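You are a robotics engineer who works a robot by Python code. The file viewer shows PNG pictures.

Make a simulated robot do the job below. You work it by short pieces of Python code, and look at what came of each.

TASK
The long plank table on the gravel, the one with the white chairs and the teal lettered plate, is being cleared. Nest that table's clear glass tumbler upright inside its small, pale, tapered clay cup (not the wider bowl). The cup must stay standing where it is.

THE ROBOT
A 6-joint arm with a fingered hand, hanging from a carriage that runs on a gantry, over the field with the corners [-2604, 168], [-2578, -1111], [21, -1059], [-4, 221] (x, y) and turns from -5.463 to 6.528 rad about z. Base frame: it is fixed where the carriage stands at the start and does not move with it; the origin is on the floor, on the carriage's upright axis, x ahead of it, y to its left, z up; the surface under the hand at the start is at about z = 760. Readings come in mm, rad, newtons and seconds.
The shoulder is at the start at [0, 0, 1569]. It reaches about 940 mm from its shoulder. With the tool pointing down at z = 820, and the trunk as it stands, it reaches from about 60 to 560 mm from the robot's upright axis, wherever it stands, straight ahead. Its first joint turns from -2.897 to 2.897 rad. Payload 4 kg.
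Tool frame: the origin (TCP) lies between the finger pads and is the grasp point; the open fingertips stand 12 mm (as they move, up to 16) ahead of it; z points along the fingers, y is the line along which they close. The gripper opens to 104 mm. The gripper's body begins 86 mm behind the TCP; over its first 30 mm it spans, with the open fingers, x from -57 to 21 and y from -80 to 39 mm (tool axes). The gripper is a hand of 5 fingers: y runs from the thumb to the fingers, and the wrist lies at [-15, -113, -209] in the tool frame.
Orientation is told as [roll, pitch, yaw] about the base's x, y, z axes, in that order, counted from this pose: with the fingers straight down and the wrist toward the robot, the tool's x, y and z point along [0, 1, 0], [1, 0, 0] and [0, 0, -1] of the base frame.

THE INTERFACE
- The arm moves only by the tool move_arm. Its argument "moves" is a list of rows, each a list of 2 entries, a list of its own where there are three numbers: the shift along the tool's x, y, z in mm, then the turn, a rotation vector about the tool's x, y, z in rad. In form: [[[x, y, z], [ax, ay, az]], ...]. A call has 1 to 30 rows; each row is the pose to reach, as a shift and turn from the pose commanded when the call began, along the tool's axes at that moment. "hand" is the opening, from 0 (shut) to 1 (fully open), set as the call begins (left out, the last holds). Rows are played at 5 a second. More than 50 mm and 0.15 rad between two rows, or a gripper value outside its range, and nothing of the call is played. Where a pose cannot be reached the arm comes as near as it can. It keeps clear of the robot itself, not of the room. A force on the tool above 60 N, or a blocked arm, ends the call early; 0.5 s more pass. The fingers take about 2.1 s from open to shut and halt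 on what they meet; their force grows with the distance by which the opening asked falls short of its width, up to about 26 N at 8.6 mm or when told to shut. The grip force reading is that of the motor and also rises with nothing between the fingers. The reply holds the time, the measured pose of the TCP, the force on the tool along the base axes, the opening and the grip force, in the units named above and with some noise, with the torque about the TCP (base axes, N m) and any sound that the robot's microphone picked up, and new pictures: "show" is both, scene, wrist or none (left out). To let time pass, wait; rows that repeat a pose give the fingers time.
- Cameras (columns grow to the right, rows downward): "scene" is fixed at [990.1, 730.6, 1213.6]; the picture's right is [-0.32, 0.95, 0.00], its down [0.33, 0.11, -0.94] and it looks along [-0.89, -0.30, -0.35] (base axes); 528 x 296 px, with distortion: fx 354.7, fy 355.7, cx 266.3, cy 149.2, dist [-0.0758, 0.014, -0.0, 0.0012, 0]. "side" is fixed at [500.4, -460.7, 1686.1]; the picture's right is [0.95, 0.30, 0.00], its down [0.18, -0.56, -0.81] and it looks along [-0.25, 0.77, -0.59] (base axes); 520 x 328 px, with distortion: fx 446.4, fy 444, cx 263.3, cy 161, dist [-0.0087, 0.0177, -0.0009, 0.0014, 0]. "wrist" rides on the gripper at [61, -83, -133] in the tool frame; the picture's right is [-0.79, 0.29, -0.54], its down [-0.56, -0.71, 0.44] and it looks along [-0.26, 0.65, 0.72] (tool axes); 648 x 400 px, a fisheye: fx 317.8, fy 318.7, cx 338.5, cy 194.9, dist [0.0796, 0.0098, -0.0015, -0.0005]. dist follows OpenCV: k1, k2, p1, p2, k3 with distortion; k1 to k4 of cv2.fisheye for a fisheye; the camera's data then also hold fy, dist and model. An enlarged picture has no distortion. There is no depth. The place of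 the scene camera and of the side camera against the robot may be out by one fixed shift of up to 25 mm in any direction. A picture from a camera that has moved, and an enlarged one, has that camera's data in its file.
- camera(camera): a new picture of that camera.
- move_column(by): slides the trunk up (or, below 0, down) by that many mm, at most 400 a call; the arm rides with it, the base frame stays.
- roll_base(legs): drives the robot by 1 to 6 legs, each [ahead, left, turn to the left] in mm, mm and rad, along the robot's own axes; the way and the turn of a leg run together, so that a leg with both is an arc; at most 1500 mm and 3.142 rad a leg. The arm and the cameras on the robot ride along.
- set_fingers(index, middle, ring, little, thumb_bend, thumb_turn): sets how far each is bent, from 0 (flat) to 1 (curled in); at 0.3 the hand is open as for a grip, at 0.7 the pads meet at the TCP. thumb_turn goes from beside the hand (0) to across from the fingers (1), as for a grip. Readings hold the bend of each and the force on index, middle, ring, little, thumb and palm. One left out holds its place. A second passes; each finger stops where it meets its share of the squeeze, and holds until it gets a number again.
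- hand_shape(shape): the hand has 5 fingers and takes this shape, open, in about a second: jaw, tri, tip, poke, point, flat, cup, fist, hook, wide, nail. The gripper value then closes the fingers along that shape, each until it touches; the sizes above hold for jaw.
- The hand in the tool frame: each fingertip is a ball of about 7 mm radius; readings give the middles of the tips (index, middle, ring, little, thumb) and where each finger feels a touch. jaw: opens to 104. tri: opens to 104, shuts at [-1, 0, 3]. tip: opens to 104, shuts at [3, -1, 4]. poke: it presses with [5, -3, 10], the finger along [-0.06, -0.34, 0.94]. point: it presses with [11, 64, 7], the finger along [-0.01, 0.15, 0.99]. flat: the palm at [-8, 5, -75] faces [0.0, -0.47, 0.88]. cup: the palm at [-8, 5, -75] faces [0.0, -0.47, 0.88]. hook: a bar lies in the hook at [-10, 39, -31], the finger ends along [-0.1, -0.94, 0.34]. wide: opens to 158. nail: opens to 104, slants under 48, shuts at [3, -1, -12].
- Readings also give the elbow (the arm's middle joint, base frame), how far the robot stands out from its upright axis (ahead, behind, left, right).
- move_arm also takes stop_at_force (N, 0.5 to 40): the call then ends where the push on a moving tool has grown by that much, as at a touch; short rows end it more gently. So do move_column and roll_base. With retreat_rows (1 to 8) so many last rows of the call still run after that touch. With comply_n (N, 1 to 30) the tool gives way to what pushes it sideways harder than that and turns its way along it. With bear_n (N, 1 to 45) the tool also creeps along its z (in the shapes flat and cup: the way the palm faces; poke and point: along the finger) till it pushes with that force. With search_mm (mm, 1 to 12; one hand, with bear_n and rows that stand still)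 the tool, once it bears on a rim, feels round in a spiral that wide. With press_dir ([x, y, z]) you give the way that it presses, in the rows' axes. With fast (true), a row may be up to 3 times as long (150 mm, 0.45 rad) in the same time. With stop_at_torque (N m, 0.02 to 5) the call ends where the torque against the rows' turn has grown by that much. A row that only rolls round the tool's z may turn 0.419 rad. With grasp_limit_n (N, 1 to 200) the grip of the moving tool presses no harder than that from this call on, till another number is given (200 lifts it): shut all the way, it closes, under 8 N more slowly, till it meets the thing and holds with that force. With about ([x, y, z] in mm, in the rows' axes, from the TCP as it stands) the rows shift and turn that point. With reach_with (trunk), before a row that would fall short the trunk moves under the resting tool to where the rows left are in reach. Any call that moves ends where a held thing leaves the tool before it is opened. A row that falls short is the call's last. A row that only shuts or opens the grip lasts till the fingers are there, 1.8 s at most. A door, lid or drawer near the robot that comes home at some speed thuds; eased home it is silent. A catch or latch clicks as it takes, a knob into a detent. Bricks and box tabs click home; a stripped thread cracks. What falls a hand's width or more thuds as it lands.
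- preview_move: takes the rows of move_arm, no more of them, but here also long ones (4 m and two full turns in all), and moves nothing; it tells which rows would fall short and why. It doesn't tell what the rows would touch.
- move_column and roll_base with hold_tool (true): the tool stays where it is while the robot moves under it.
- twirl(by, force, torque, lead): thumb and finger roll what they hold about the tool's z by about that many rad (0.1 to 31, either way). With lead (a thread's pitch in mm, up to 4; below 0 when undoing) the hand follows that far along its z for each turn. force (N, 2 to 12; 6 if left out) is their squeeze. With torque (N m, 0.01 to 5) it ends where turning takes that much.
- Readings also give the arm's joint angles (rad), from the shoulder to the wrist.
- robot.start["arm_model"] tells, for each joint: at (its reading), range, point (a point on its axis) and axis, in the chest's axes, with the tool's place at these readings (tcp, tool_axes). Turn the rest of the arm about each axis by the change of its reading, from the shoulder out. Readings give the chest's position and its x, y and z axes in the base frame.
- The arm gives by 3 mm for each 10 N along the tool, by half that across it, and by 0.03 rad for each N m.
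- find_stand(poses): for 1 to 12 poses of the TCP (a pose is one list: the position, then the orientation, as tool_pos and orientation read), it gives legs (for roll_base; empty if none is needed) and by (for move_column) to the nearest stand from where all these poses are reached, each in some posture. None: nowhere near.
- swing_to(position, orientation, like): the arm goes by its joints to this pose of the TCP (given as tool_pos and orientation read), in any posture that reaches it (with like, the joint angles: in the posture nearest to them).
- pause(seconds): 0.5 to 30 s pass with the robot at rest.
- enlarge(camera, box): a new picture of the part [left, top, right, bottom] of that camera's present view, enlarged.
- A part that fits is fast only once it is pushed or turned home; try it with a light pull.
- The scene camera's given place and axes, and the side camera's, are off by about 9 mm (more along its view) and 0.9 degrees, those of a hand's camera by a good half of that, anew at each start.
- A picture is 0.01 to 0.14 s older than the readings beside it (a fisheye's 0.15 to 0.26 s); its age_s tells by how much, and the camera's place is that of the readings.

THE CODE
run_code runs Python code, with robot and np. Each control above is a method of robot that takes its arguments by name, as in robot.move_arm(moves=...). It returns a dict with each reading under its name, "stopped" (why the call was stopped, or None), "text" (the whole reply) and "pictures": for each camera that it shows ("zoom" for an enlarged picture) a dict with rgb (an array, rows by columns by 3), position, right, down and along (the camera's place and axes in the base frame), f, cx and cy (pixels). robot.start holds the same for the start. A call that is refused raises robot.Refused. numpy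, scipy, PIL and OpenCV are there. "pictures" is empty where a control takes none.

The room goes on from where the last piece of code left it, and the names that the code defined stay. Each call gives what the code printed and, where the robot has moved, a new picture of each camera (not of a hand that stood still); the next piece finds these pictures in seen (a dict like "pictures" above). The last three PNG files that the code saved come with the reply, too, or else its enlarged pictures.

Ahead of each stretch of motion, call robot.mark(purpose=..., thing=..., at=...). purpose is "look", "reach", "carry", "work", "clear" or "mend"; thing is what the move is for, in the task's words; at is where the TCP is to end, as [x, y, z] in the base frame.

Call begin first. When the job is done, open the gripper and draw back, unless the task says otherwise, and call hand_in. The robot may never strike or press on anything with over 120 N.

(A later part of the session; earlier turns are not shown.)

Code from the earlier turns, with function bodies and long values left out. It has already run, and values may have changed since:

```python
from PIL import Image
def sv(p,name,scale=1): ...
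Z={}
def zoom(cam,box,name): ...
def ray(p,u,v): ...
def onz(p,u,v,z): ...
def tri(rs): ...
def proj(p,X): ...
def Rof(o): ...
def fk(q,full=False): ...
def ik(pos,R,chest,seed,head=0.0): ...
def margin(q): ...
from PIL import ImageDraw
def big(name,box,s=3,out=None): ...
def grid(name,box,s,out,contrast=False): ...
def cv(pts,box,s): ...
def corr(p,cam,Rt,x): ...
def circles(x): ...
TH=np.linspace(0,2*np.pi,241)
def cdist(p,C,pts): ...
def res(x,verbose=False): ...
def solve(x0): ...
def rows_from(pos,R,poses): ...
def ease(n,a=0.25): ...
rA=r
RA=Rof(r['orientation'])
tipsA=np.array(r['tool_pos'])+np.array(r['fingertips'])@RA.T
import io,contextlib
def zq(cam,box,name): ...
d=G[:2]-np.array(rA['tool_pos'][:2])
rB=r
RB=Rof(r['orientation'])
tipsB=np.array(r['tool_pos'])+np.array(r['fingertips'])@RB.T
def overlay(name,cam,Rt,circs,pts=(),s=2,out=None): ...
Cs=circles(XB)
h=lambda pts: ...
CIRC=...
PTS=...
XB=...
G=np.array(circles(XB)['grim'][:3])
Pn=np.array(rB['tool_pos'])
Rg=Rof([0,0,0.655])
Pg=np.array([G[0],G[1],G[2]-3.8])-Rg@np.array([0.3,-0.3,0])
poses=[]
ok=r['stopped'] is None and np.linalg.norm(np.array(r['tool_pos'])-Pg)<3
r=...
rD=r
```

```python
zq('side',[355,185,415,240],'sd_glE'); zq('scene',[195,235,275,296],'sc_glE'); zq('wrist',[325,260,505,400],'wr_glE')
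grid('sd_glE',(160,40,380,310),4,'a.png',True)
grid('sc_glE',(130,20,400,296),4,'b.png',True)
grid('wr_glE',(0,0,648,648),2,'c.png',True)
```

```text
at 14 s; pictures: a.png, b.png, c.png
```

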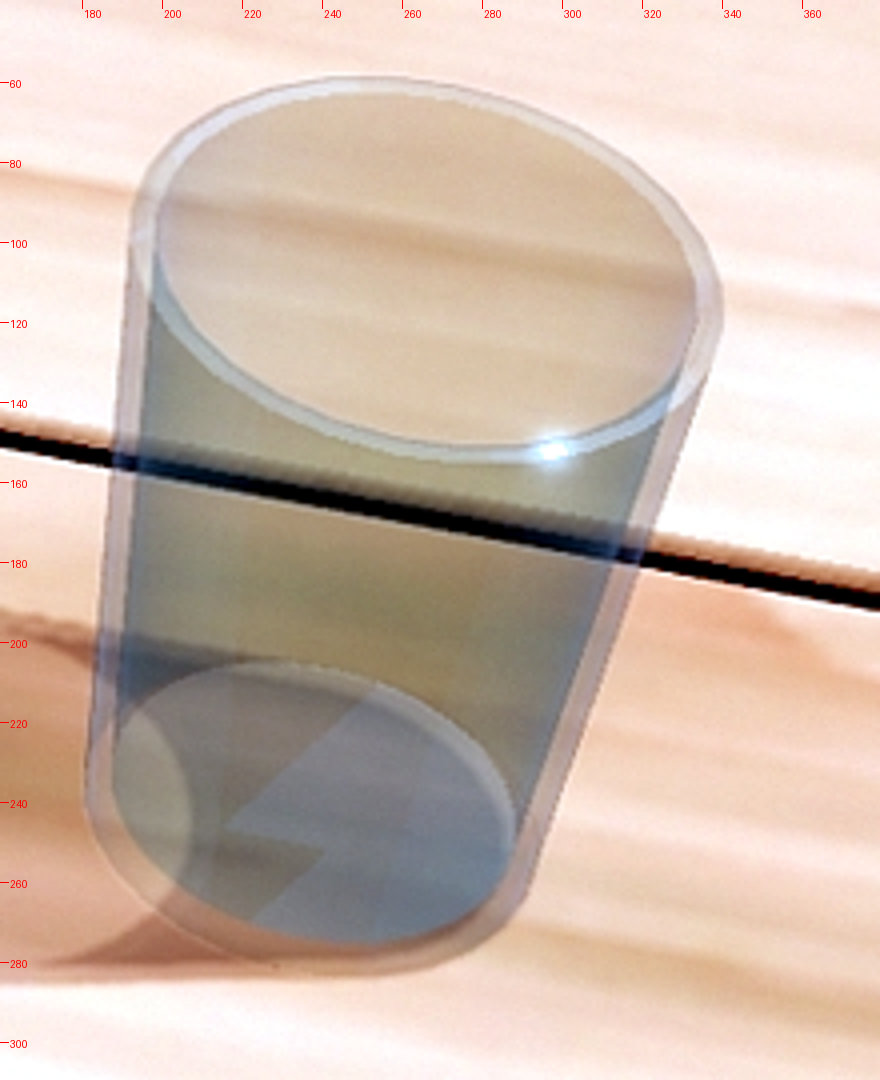

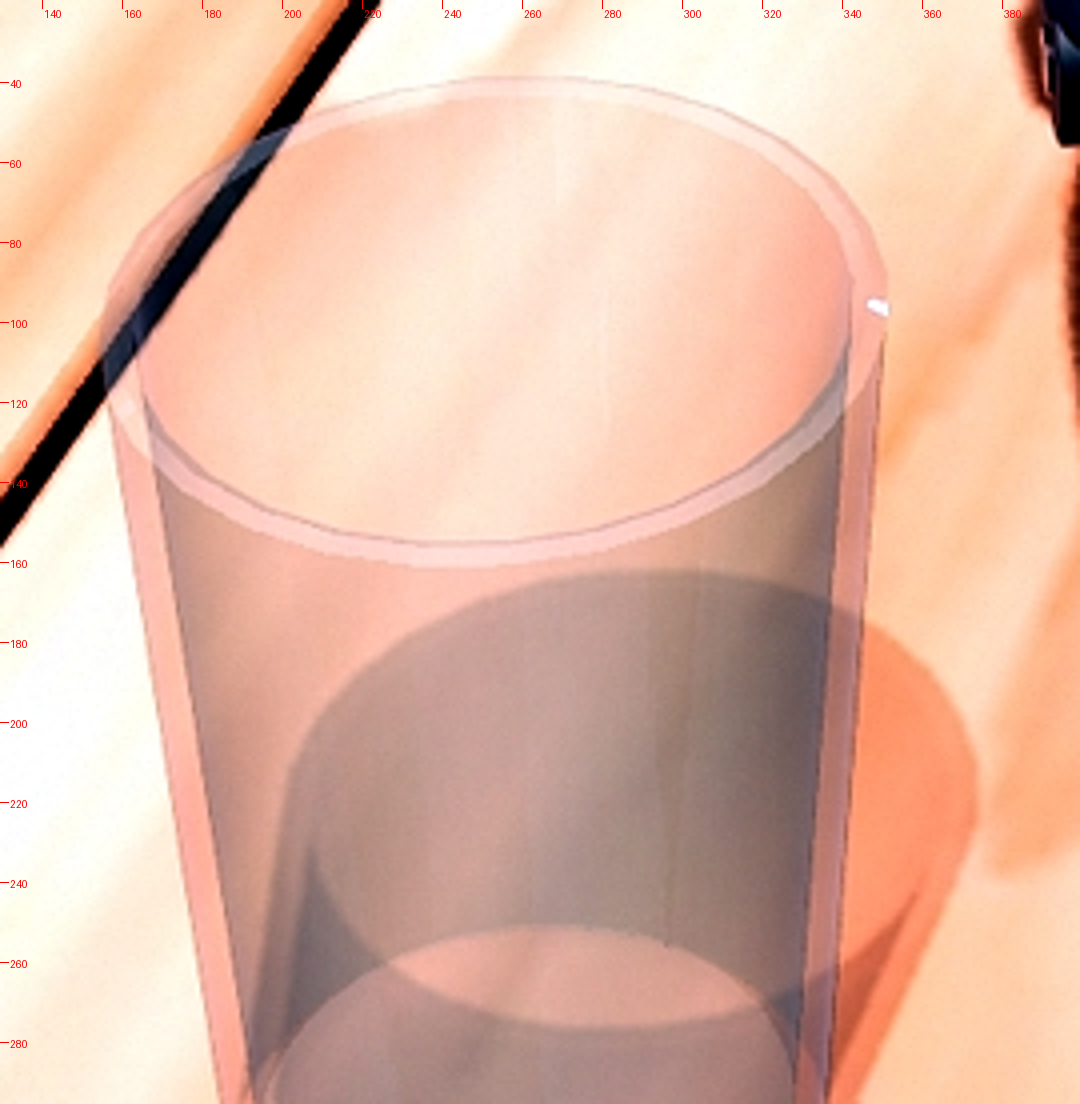

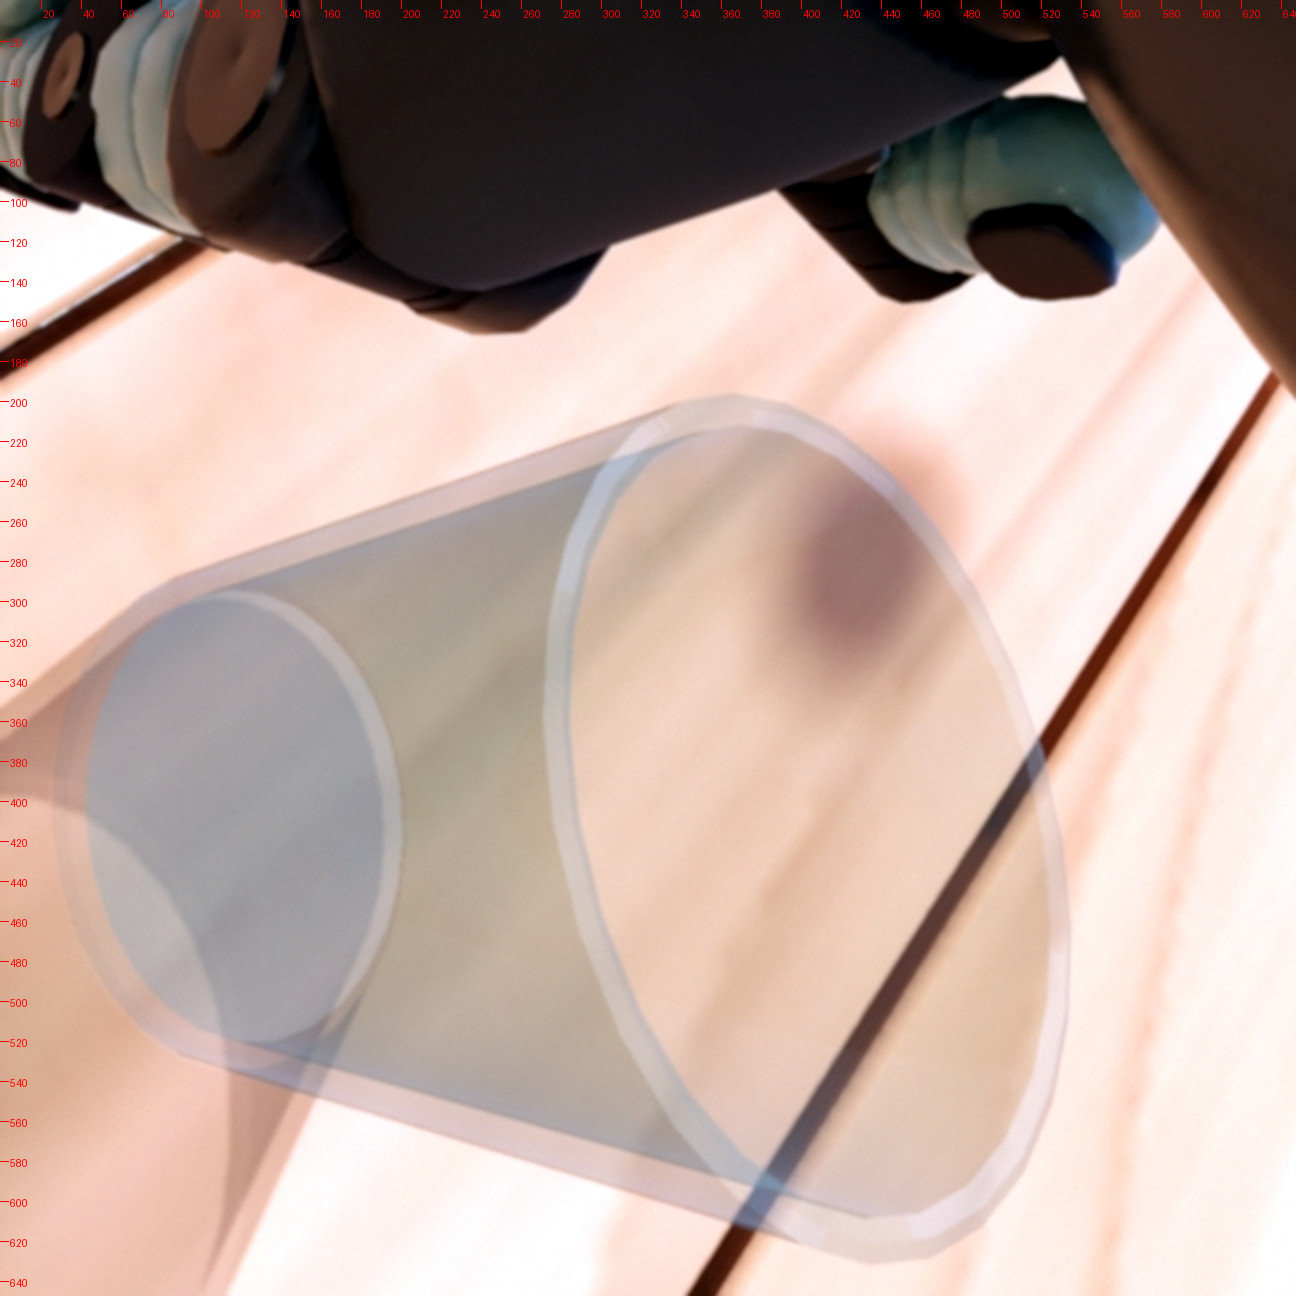

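```python
RD=Rof(rD['orientation'])
CIRC+=[(Z['sd_glE'],'side',None,'grim2',cv([(128,240),(145,175),(220,107),(370,75),(520,105),(650,185),(724,300),(700,385),(600,450),(480,465),(340,445),(220,385),(150,310)],(160,40),4)),
(Z['sd_glE'],'side',None,'gbase2',cv([(84,790),(105,860),(180,930),(340,977),(450,962),(520,910)],(160,40),4)),
(Z['sc_glE'],'scene',None,'grim2',cv([(103,330),(150,220),(300,118),(520,74),(700,102),(830,185),(888,300),(840,420),(680,528),(450,570),(270,535),(150,460)],(130,20),4)),
(Z['wr_glE'],'wrist',RD,'grim2',h([(543,700),(562,545),(620,440),(735,393),(850,435),(960,560),(1045,750),(1071,950),(1050,1110),(985,1225),(875,1264),(740,1200),(615,1020),(560,860)])),
(Z['wr_glE'],'wrist',RD,'gbase2',h([(53,800),(85,665),(175,578),(70,920),(140,1030)]))]
def circles(x):
    g=x[21:27];c=x[27:32];pl=x[32:36];g2=x[36:38]
    return {'grim':(g[0],g[1],g[2],g[3]),'gbase':(g[0],g[1],g[4],g[5]),'grim2':(g2[0],g2[1],g[2],g[3]),'gbase2':(g2[0],g2[1],g[4],g[5]),'crim':(c[0],c[1],c[2],c[3]),'cin':(c[0],c[1],c[2],c[4]),'plate':tuple(pl)}
XB=solve(np.r_[XB[:36],555,545])
Cs=circles(XB)
print({k:np.array(v) for k,v in Cs.items()})
for k in ('grim','grim2'): print(k,RD.T@(np.array(Cs[k][:3])-rD['tool_pos']))
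```

```text
side grim [-0.04  0.02  0.59  1.01 -0.46 -0.12 -0.12 -0.11  0.27  0.05]
side gbase [-0.59  0.13  0.21 -0.12  0.11  0.5 ]
side crim [-0.14 -0.02  0.26 -0.05 -0.31  0.09 -0.09 -0.34 -0.13 -0.23  0.35 -0.35 -0.62  0.43 -0.15]
side cin [ 0.26  0.   -0.38  0.01  0.03  0.04  0.52]
scene crim [-0.04 -0.03  0.96  1.1   0.54 -0.21 -0.21  0.18  0.36  0.39  0.48 -0.14]
scene cin [ 0.08 -0.61 -0.21 -0.01 -0.1  -0.39  0.08]
scene grim [-0.04 -0.7  -0.26  0.12  0.5  -0.09  0.01  0.21 -0.01  0.08  0.21  0.05]
wrist grim [ 0.34  0.28  0.12  0.34 -0.14 -0.32 -0.51  0.02  0.22  1.01  0.71 -0.04]
wrist gbase [-1.99 -1.02 -0.38 -0.35]
side plate [-0.97  1.05  1.6   0.81 -2.03 -2.83  0.36  1.36  1.02 -0.21  0.06 -1.36]
scene plate [ 0.53 -0.21  0.24 -0.7  -0.4  -0.52  1.58 -0.01 -0.49 -1.4  -0.39]
wrist plate [ 0.01  1.54  0.54  0.23  0.04 -0.13 -0.29 -1.06  0.25  0.54  0.67]
wrist grim [-0.48 -0.02 -0.1   0.12  0.28  0.28  0.24  0.24 -0.28  0.05  0.12 -0.82 -0.62 -0.62]
wrist gbase [-0.27  0.32  0.43  0.65  0.68 -0.41]
wrist grim [-0.2  -0.39 -0.43 -0.47 -0.5  -0.6  -0.8   0.22  0.54 -0.19 -0.43  0.39]
wrist gbase [ 0.38  0.54  0.38  0.79  0.22 -0.74]
side grim2 [ 0.5   0.24  0.41  0.71  0.28 -0.44  0.16 -0.02 -0.12 -0.21  0.37  0.55  0.58]
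side gbase2 [-0.    0.36  0.37  0.1   0.15  0.08]
scene grim2 [-0.12  0.35  0.46  0.52  0.26 -0.4   0.15  0.1   0.08  0.18 -0.15 -0.1 ]
wrist grim2 [-0.19  0.25  0.35  0.08  0.32  0.16  0.35 -0.06 -0.1  -0.1  -0.55 -0.47 -0.48 -0.21]
wrist gbase2 [-0.25 -0.33 -0.48  0.   -0.13]
scene [0.28 0.74]
scene [ 0.4  -0.92]
scene [ 0.15 -0.2 ]
scene [0.15 0.01]
side [-0.21 -0.79]
side [-0.6 -0.1]
side [-0.1  -0.33]
wrist [-0.04  0.83]
wrist [ 0.22 -0.04]
wrist [ 1.25 -0.59]
scene [0.94 0.21]
scene [ 0.52 -1.42]
side [-0.97  0.11]
side [-0.94 -0.3 ]
scene [-0.51  0.9 ]
scene [ 0.19 -0.04]
side [1.3  0.77]
side [-0.74  1.57]
cams [ -2.43  -1.69   1.99  -3.84   4.03 -13.51   2.3    3.97  -3.39  -5.88   1.71  -1.79  -2.85  -5.58  -1.1    5.43   6.91  -4.85  -0.53   9.12  -5.61]
{'grim': (np.float64(510.75441274929955), np.float64(624.3536083985214), np.float64(850.4056756154102), np.float64(33.754432016181994)), 'gbase': (np.float64(510.75441274929955), np.float64(624.3536083985214), np.float64(761.4679501980951), np.float64(27.057929357616363)), 'grim2': (np.float64(543.9135982589389), np.float64(536.689947882904), np.float64(850.4056756154102), np.float64(33.754432016181994)), 'gbase2': (np.float64(543.9135982589389), np.float64(536.689947882904), np.float64(761.4679501980951), np.float64(27.057929357616363)), 'crim': (np.float64(132.27209875601622), np.float64(402.83658047286093), np.float64(846.0290725220736), np.float64(38.43955180316986)), 'cin': (np.float64(132.27209875601622), np.float64(402.83658047286093), np.float64(846.0290725220736), np.float64(33.268781916732124)), 'plate': (np.float64(135.85412958168808), np.float64(407.9613513291493), np.float64(782.8391100959211), np.float64(135.89965643057525))}
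sd [0.5  0.51 0.56 0.1  0.75 0.22 0.68 0.71 0.71 0.21 0.3  0.7  0.71 0.76 0.32 0.52 0.54]
{'grim': array([510.75, 624.35, 850.41,  33.75]), 'gbase': array([510.75, 624.35, 761.47,  27.06]), 'grim2': array([543.91, 536.69, 850.41,  33.75]), 'gbase2': array([543.91, 536.69, 761.47,  27.06]), 'crim': array([132.27, 402.84, 846.03,  38.44]), 'cin': array([132.27, 402.84, 846.03,  33.27]), 'plate': array([135.85, 407.96, 782.84, 135.9 ])}
grim [-1.82 -0.33 -2.61]
grim2 [-91.54 -27.43  -2.64]
at 14 s; pictures: none, as the robot has not moved
```

```python
from scipy.interpolate import PchipInterpolator
G=np.array(Cs['grim2'][:3])
Pn=np.array(rD['tool_pos']); Pg=np.array([G[0],G[1],837.6])-Rg@np.array([0.5,-0.2,0])
robot.mark(purpose='mend',thing='clear glass tumbler',at=[float(a) for a in Pg])
sxy=[0.01,0.06,0.18,0.38,0.60,0.80,0.93,0.99,1,1,1,1]
zz=[853,862,869,872,873,872,870,866,858,849,841.5,Pg[2]]
poses=[(np.r_[Pn[:2]+(Pg[:2]-Pn[:2])*s,z],RD) for s,z in zip(sxy,zz)]
rw=rows_from(Pn,RD,poses)
print(robot.preview_move(moves=rw)['text'])
r=robot.move_arm(moves=rw,hand=0.86,grasp_limit_n=5); print(r['text'])
rF=r; RF=Rof(r['orientation']); tipsF=np.array(r['tool_pos'])+np.array(r['fingertips'])@RF.T
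print('glass in tool',RF.T@(G-r['tool_pos']))
zq('side',[355,175,415,230],'sd_F'); zq('scene',[190,225,285,296],'sc_F'); zq('wrist',[240,140,440,360],'wr_F')
overlay('sd_F','side',None,[Cs['grim2'],Cs['gbase2']],tipsF)
overlay('sc_F','scene',None,[Cs['grim2'],Cs['gbase2']],tipsF)
overlay('wr_F','wrist',RF,[Cs['grim2'],Cs['gbase2']],tipsF)
```

```text
every row is in reach
fingertips at the last pose, as now bent (base frame): [[544.0, 541.0, 831.0], [553.0, 527.0, 832.0], [556.0, 509.0, 893.0], [563.0, 495.0, 899.0], [542.0, 531.0, 832.0]]
time_s: 16.4
tool_pos: [547.3, 533.5, 835.2]
orientation: [0.001, 0.002, 0.655]
contact_force: [-0.2, -0.1, -0.8]
moment: [-0.02, 0.02, -0.05]
grip_width: 90.5
finger_force: 0.1
shape: tri
bend: [0.36, 0.36, 0.95, 0.96, 0.34, 0.98]
finger forces: [0.0, 0.0, 0.0, 0.0, 0.0, 0.0]
fingertips: [[10.0, 52.3, 4.7], [-9.5, 52.0, 3.3], [-26.7, -7.4, -55.8], [-42.6, -9.9, -62.4], [-1.1, -53.2, 3.2]]
joint angles: [-0.482, 0.55, 0.0, 0.817, -0.141, -0.726, -0.044]
elbow: [198.7, 302.3, 1145.3]
joints allow a turn about the tool's z of: [0.873, -0.349]
trunk travel left (down, up): [-398.0, 200.0]
robot x, y, heading: [-2.8, 193.5, 0.002]
stands out: [622.0, 98.0, 392.0, 96.0]
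chest position: [-2.9, 194.2, 1448.8]
chest axes: [[1.0, 0.0017, 0.0], [-0.0017, 1.0, 0.0], [0.0, 0.0, 1.0]]
glass in tool [  4.61  -0.77 -15.2 ]
at 16 s; pictures: scene, wrist, side, sd_F.png, sc_F.png, wr_F.png
```

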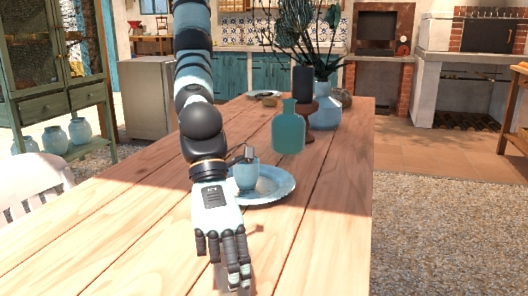

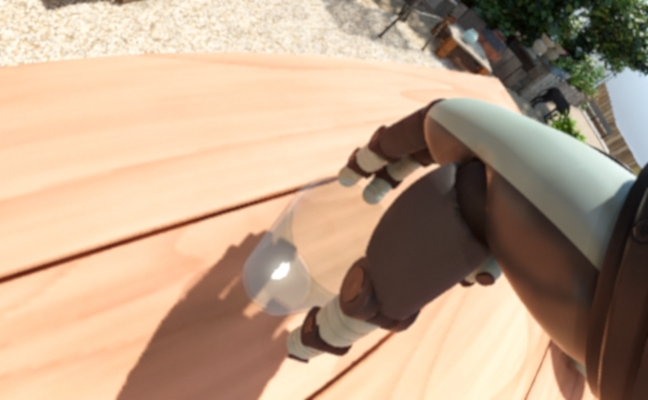

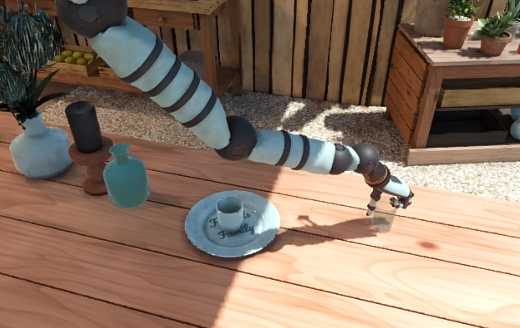

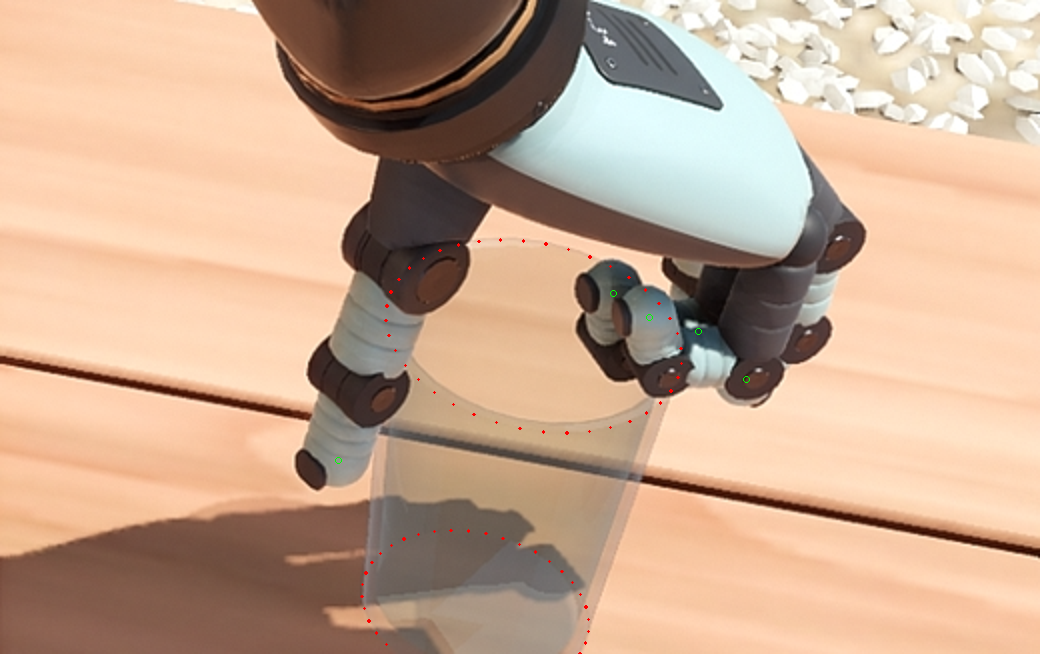

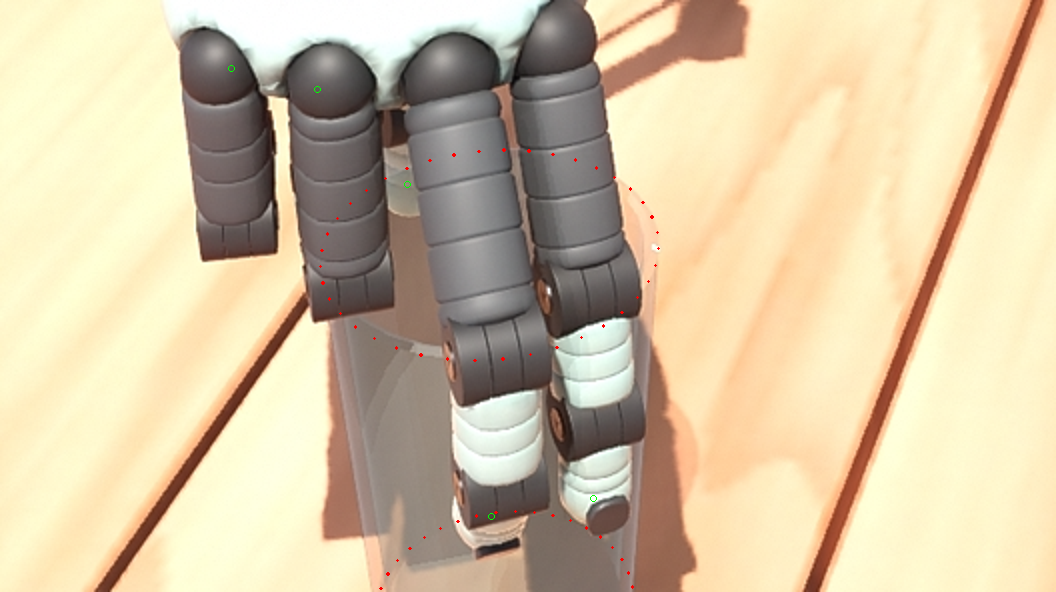

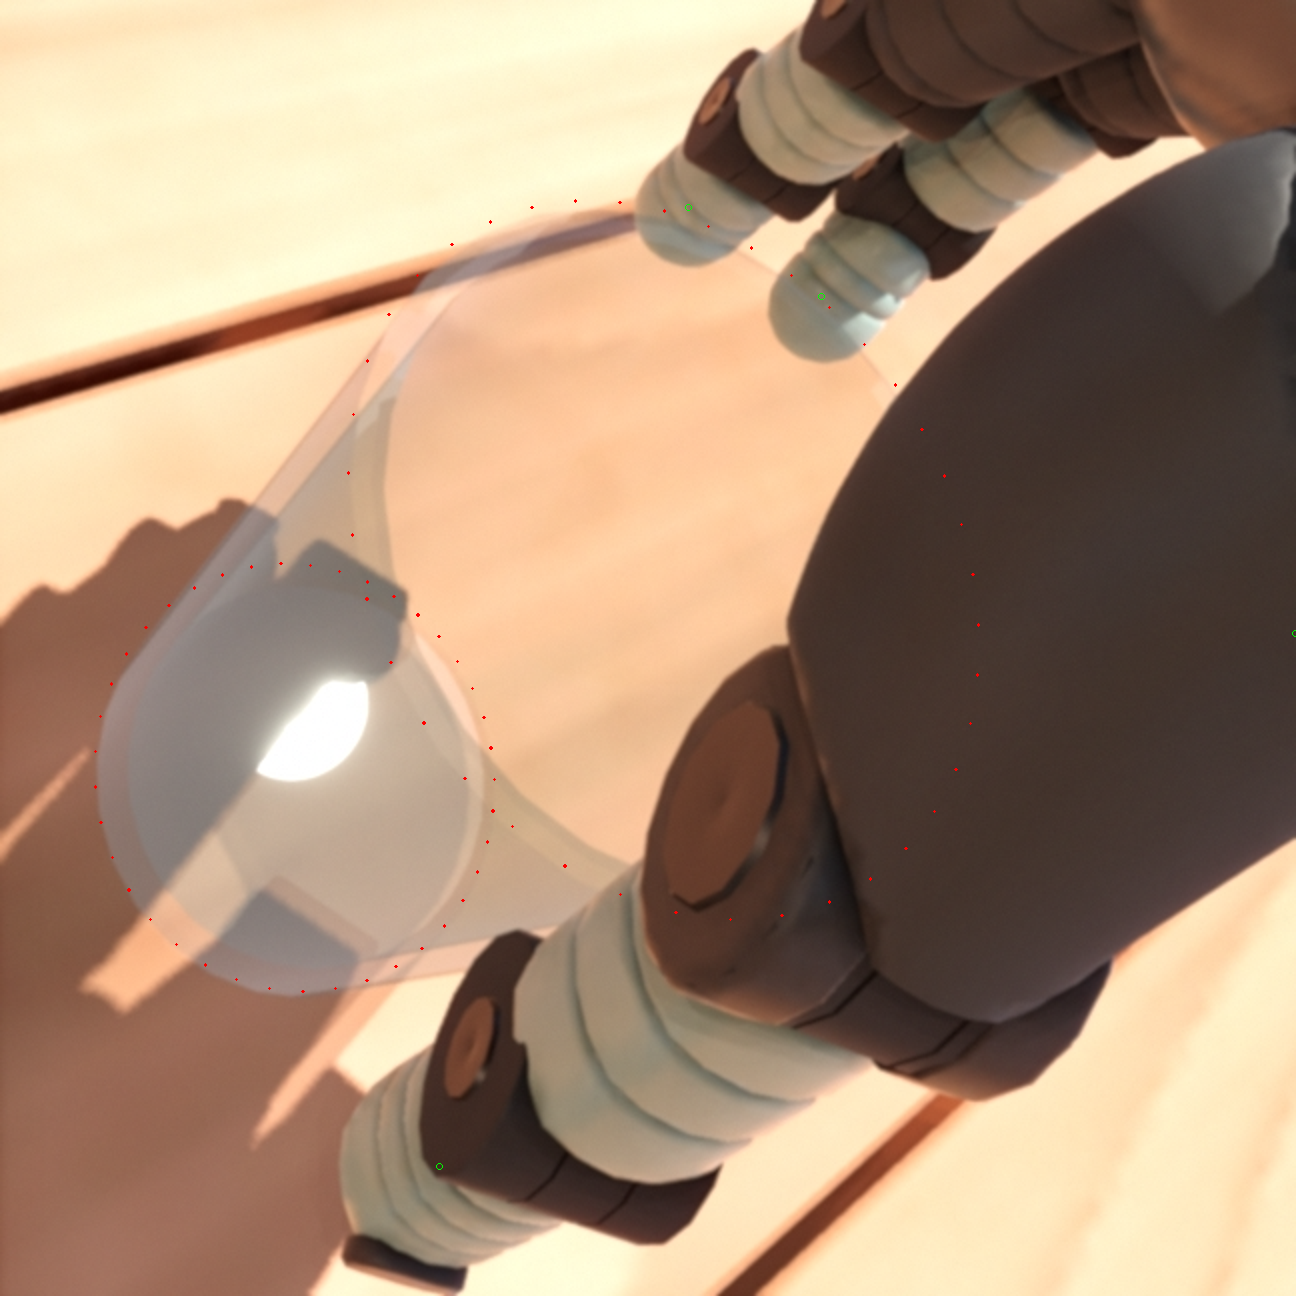

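```python
r=robot.move_arm(moves=[[[2.2,-0.3,-1.0],[0,0,0]],[[4.2,-0.5,-2.0],[0,0,0]],[[4.2,-0.5,-2.0],[0,0,0]]],hand=0.72); print(r['text'])
rG=r; RG=Rof(r['orientation']); tipsG=np.array(r['tool_pos'])+np.array(r['fingertips'])@RG.T
print('glass in tool',RG.T@(G-r['tool_pos']))
zq('side',[355,175,415,230],'sd_G'); zq('scene',[190,225,285,296],'sc_G'); zq('wrist',[240,140,440,360],'wr_G')
overlay('sd_G','side',None,[Cs['grim2'],Cs['gbase2']],tipsG)
overlay('sc_G','scene',None,[Cs['grim2'],Cs['gbase2']],tipsG)
overlay('wr_G','wrist',RG,[Cs['grim2'],Cs['gbase2']],tipsG)
```

```text
time_s: 17.5
tool_pos: [542.7, 538.2, 837.5]
orientation: [0.001, 0.002, 0.655]
contact_force: [-0.7, 0.4, -0.1]
moment: [-0.01, 0.0, 0.03]
grip_width: 75.5
finger_force: 0.1
shape: tri
bend: [0.41, 0.42, 0.95, 0.96, 0.41, 0.99]
finger forces: [0.1, 0.0, 0.1, 0.1, 0.0, 0.0]
fingertips: [[9.8, 44.6, 4.1], [-10.4, 43.7, 3.7], [-26.7, -7.4, -55.8], [-42.6, -9.9, -62.4], [-0.5, -45.9, 2.0]]
joint angles: [-0.492, 0.541, 0.0, 0.84, -0.134, -0.738, -0.038]
elbow: [194.3, 299.2, 1145.9]
joints allow a turn about the tool's z of: [0.873, -0.349]
trunk travel left (down, up): [-398.0, 200.0]
robot x, y, heading: [-2.8, 193.5, 0.002]
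stands out: [616.0, 98.0, 394.0, 96.0]
chest position: [-2.9, 194.2, 1448.8]
chest axes: [[1.0, 0.0017, 0.0], [-0.0017, 1.0, 0.0], [0.0, 0.0, 1.0]]
glass in tool [ -1.92   0.02 -12.91]
at 17 s; pictures: scene, wrist, side, sd_G.png, sc_G.png, wr_G.png
```

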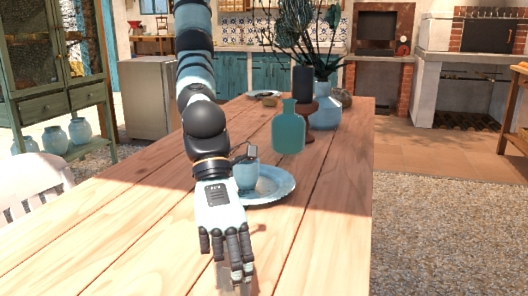

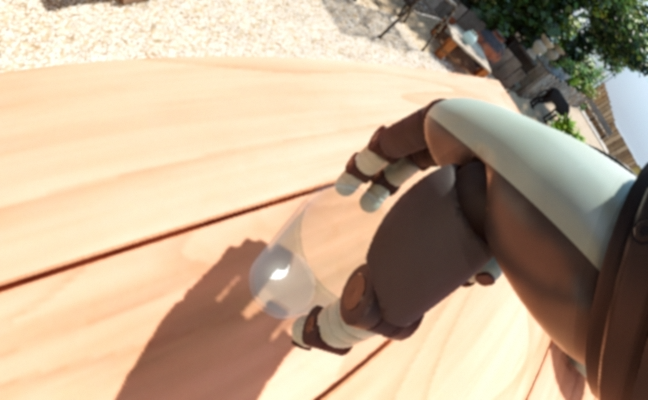

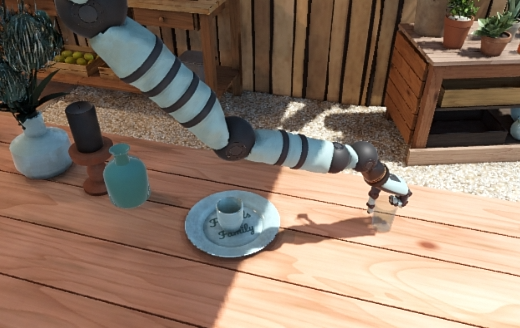

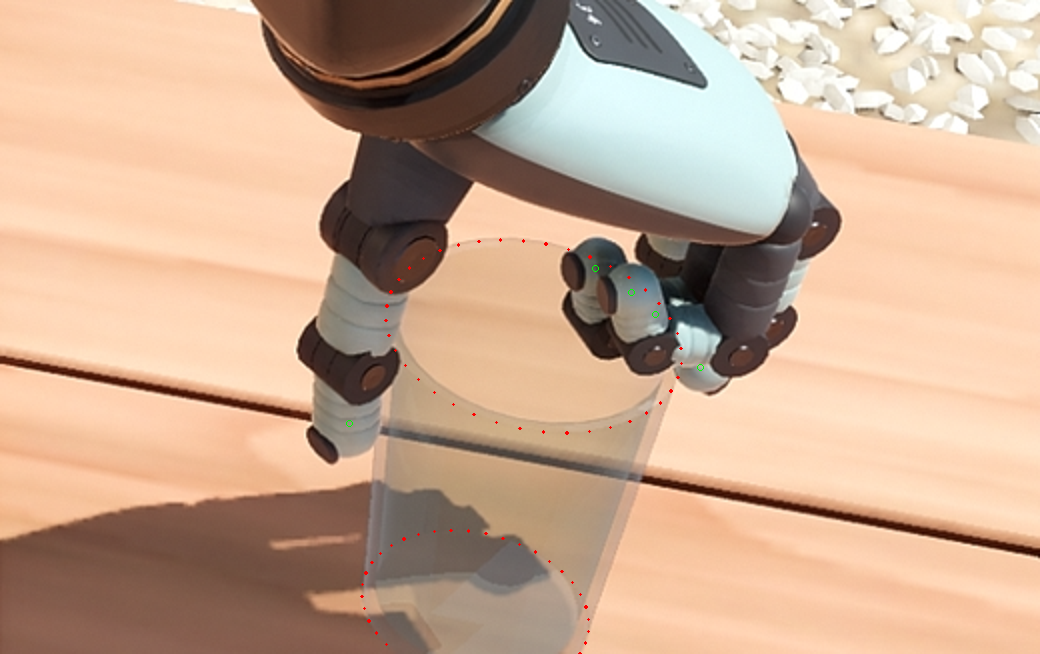

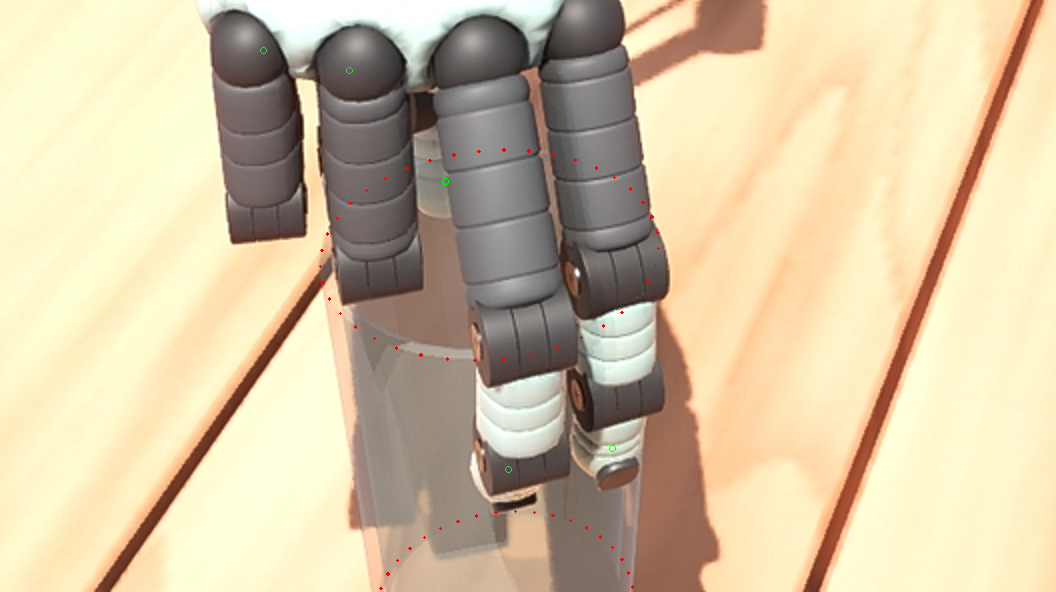

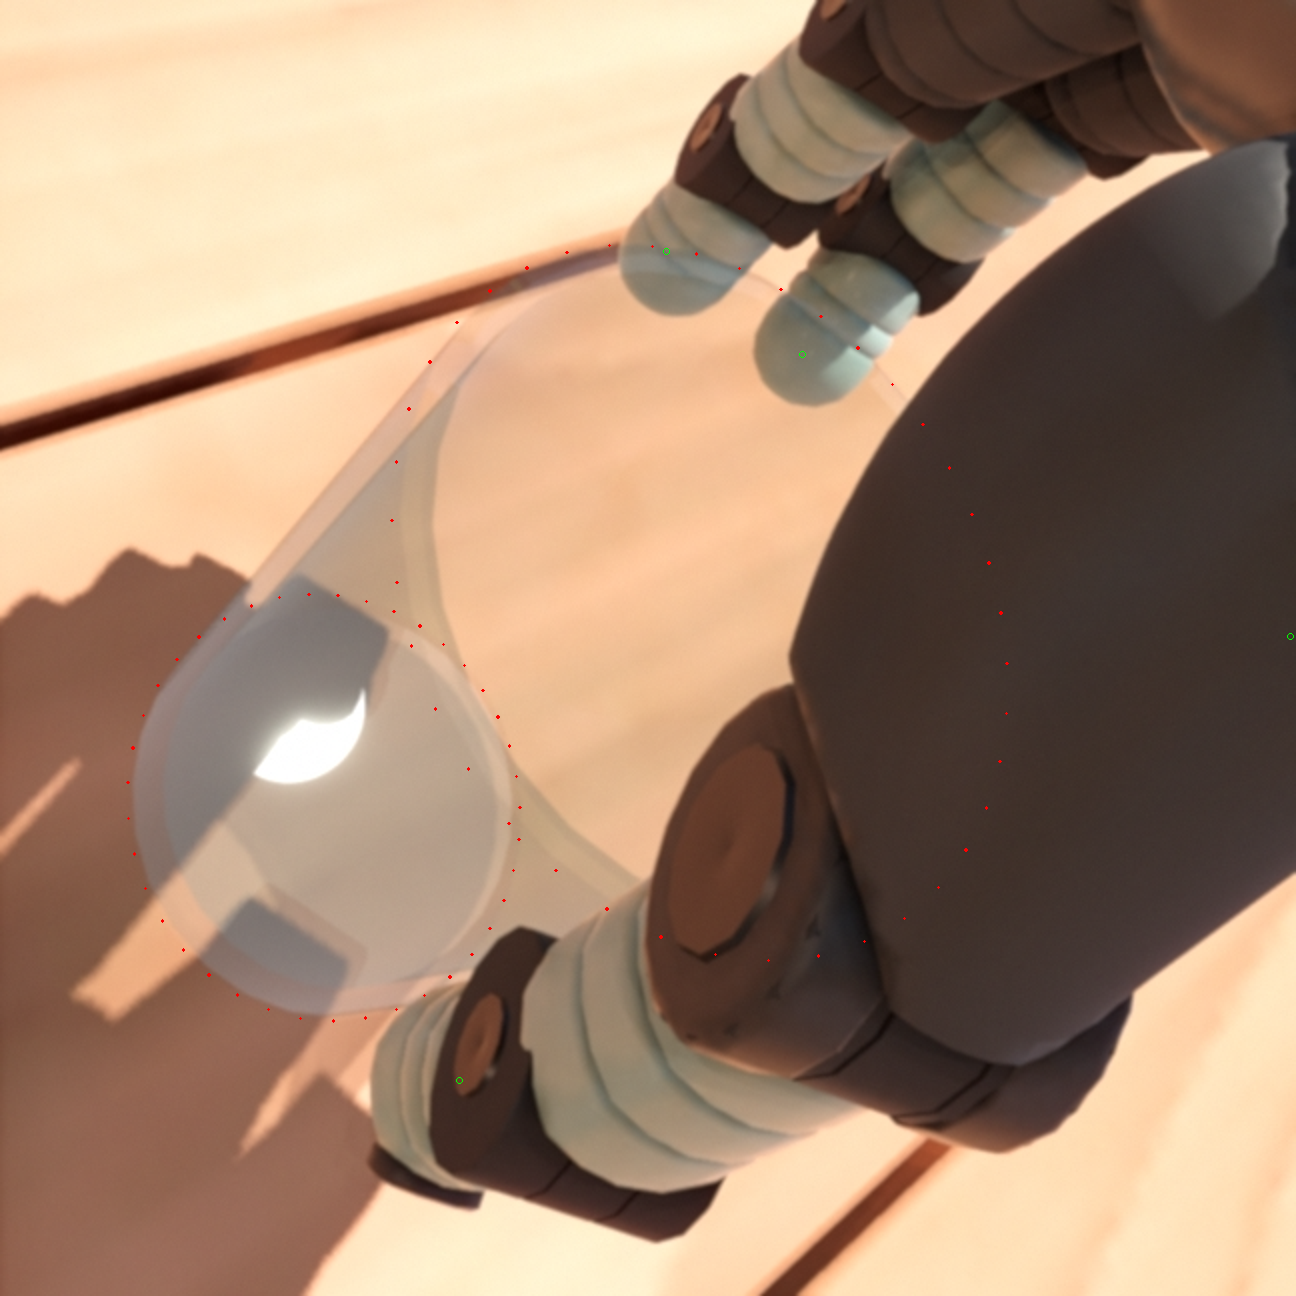

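```python
r=robot.move_arm(moves=[[[-1.0,0,0],[0,0,0]]]*5,hand=0.585,grasp_limit_n=5); print(r['text'])
rH=r; RH=Rof(r['orientation']); tipsH=np.array(r['tool_pos'])+np.array(r['fingertips'])@RH.T
print('glass in tool',RH.T@(G-r['tool_pos']))
zq('side',[355,175,415,230],'sd_H'); zq('scene',[190,225,285,296],'sc_H'); zq('wrist',[240,140,440,360],'wr_H')
overlay('sd_H','side',None,[Cs['grim2'],Cs['gbase2']],tipsH)
overlay('sc_H','scene',None,[Cs['grim2'],Cs['gbase2']],tipsH)
overlay('wr_H','wrist',RH,[Cs['grim2'],Cs['gbase2']],tipsH)
```

```text
time_s: 18.6
tool_pos: [544.8, 537.1, 838.7]
orientation: [0.001, 0.002, 0.655]
contact_force: [0.6, 0.5, 0.0]
mean force: [0.19, 0.13, 0.17]
moment: [0.02, -0.03, 0.0]
grip_width: 60.9
finger_force: 0.0
shape: tri
bend: [0.46, 0.46, 0.95, 0.96, 0.47, 1.0]
finger forces: [0.2, 0.5, 0.1, 0.1, 0.2, 0.0]
fingertips: [[9.6, 38.3, 3.6], [-9.5, 38.6, 3.3], [-26.7, -7.4, -55.8], [-42.6, -9.9, -62.4], [-0.1, -39.4, 2.1]]
touch: [-, [-9.9, 31.1, 2.8], -, -, -]
joint angles: [-0.49, 0.539, 0.0, 0.84, -0.136, -0.738, -0.04]
elbow: [193.3, 302.0, 1146.7]
joints allow a turn about the tool's z of: [0.873, -0.349]
trunk travel left (down, up): [-398.0, 200.0]
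robot x, y, heading: [-2.8, 193.5, 0.002]
stands out: [614.0, 98.0, 393.0, 96.0]
chest position: [-2.8, 194.2, 1448.8]
chest axes: [[1.0, 0.0017, 0.0001], [-0.0017, 1.0, 0.0001], [-0.0001, -0.0001, 1.0]]
glass in tool [  0.23  -0.98 -11.7 ]
at 19 s; pictures: scene, wrist, side, sd_H.png, sc_H.png, wr_H.png
```

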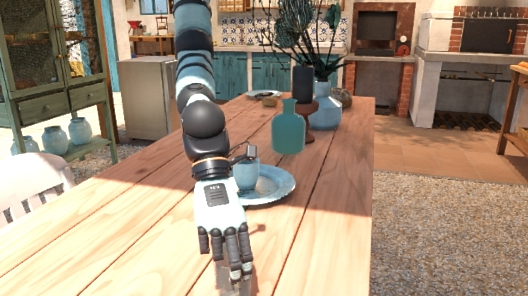

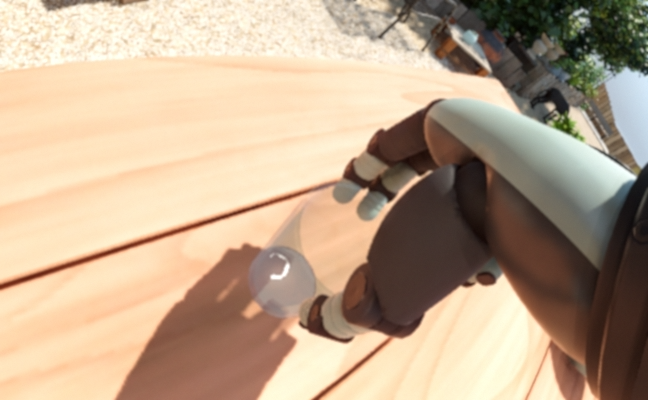

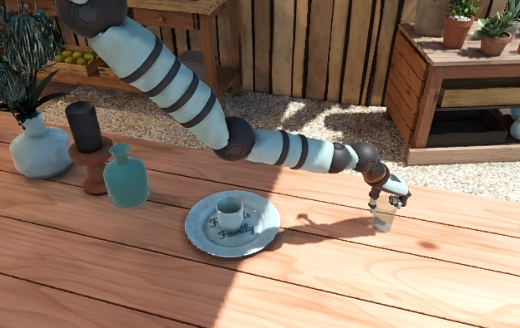

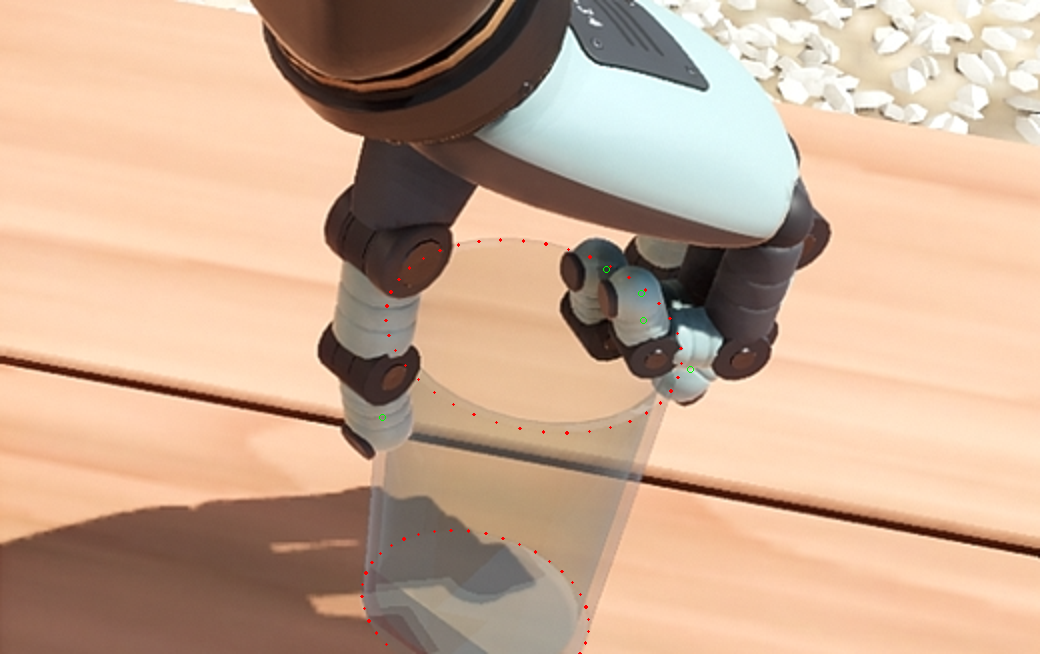

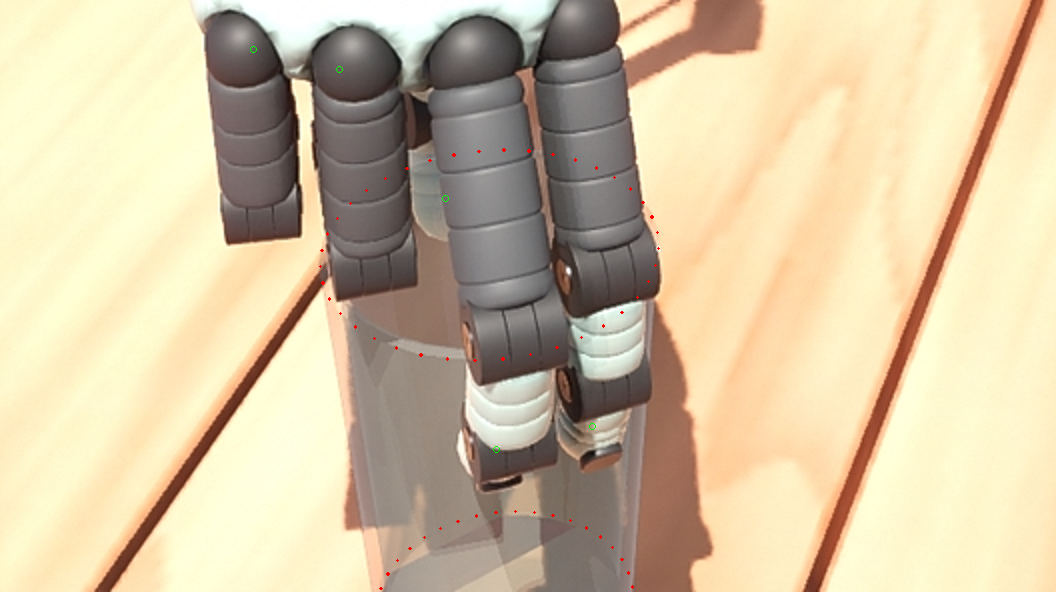

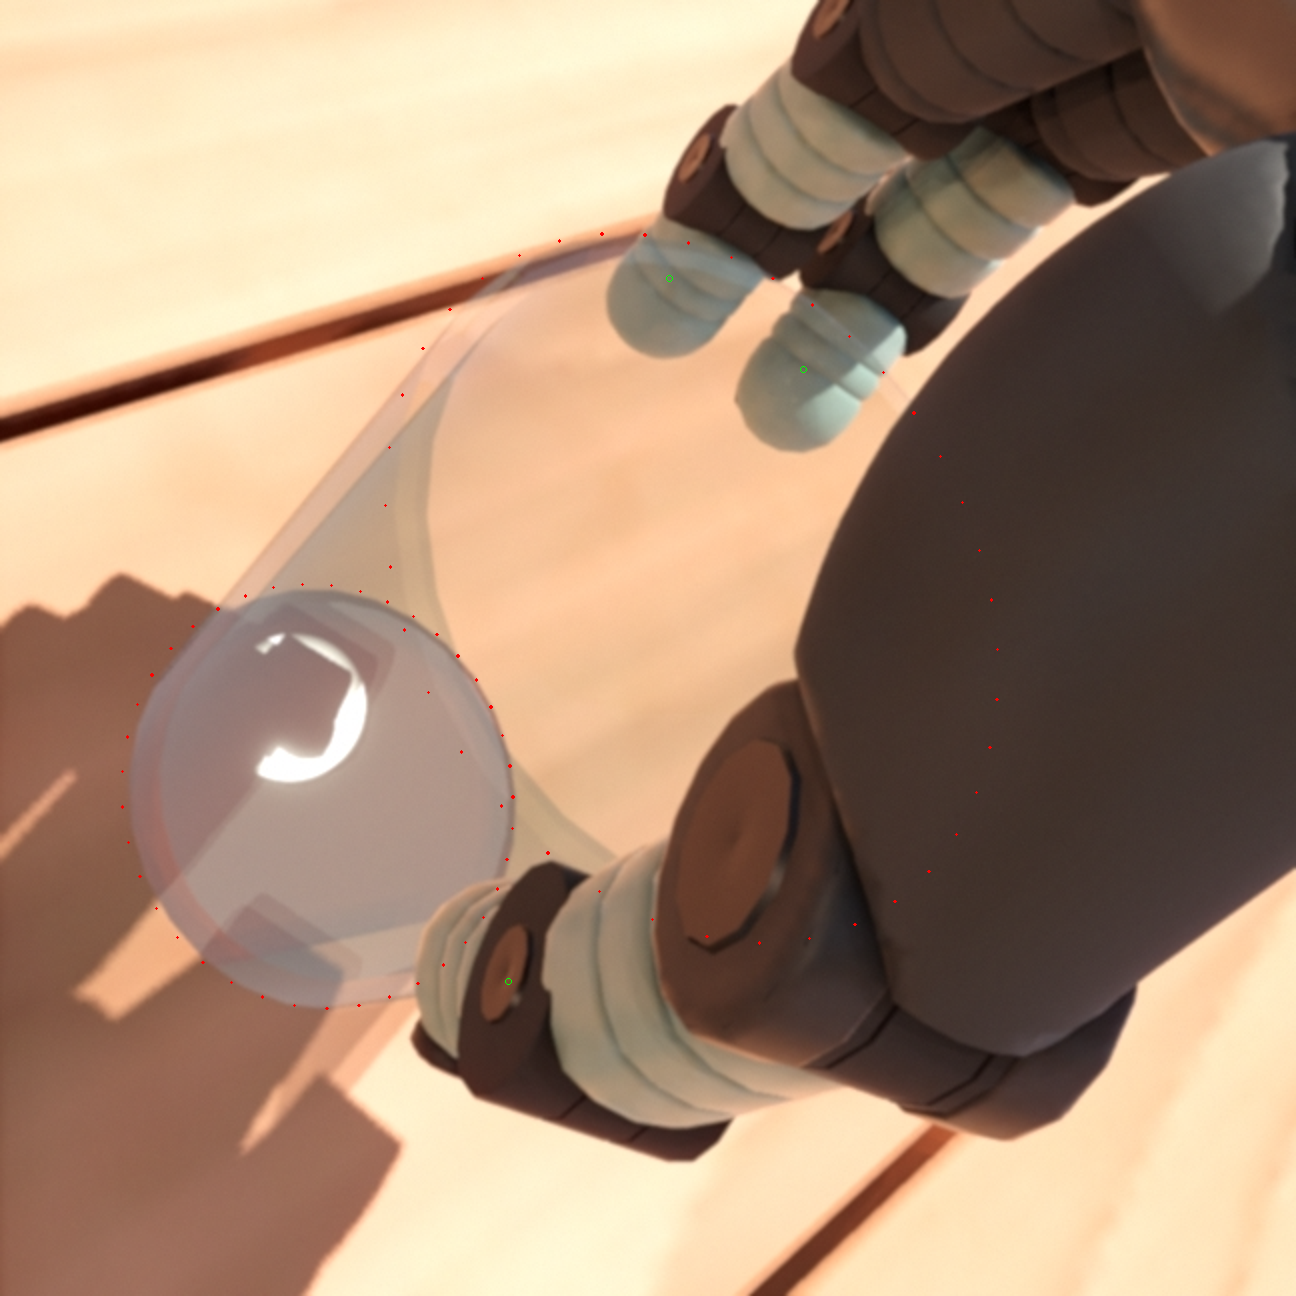

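```python
r=robot.camera(camera='wrist'); print(r['text']); print({k:v for k,v in r.items() if k not in('pictures','text')})
```

```text
taken
{'stopped': None, 'taken': ''}
at 19 s; pictures: none, as the robot has not moved
```

```python
r=robot.pause(seconds=0.5); print(r['text'])
```

```text
time_s: 19.1
tool_pos: [544.8, 537.1, 838.8]
orientation: [0.001, 0.002, 0.655]
contact_force: [0.4, 1.1, -0.8]
mean force: [0.62, 0.23, 0.02]
moment: [0.0, -0.04, 0.0]
grip_width: 61.4
finger_force: 0.0
shape: tri
bend: [0.46, 0.46, 0.95, 0.96, 0.47, 0.99]
finger forces: [0.3, 0.4, 0.0, 0.1, 0.1, 0.1]
fingertips: [[9.6, 38.3, 3.6], [-9.5, 38.6, 3.3], [-26.7, -7.4, -55.8], [-42.6, -9.9, -62.4], [-0.1, -39.4, 2.1]]
touch: [-, [-9.8, 30.0, 2.7], -, -, -]
joint angles: [-0.49, 0.539, 0.0, 0.84, -0.136, -0.738, -0.04]
elbow: [193.3, 302.0, 1146.7]
trunk travel left (down, up): [-398.0, 200.0]
robot x, y, heading: [-2.8, 193.5, 0.002]
stands out: [614.0, 98.0, 393.0, 96.0]
chest position: [-2.9, 194.2, 1448.8]
chest axes: [[1.0, 0.0017, 0.0001], [-0.0017, 1.0, 0.0001], [-0.0001, -0.0001, 1.0]]
at 19 s; pictures: scene, wrist, side
```

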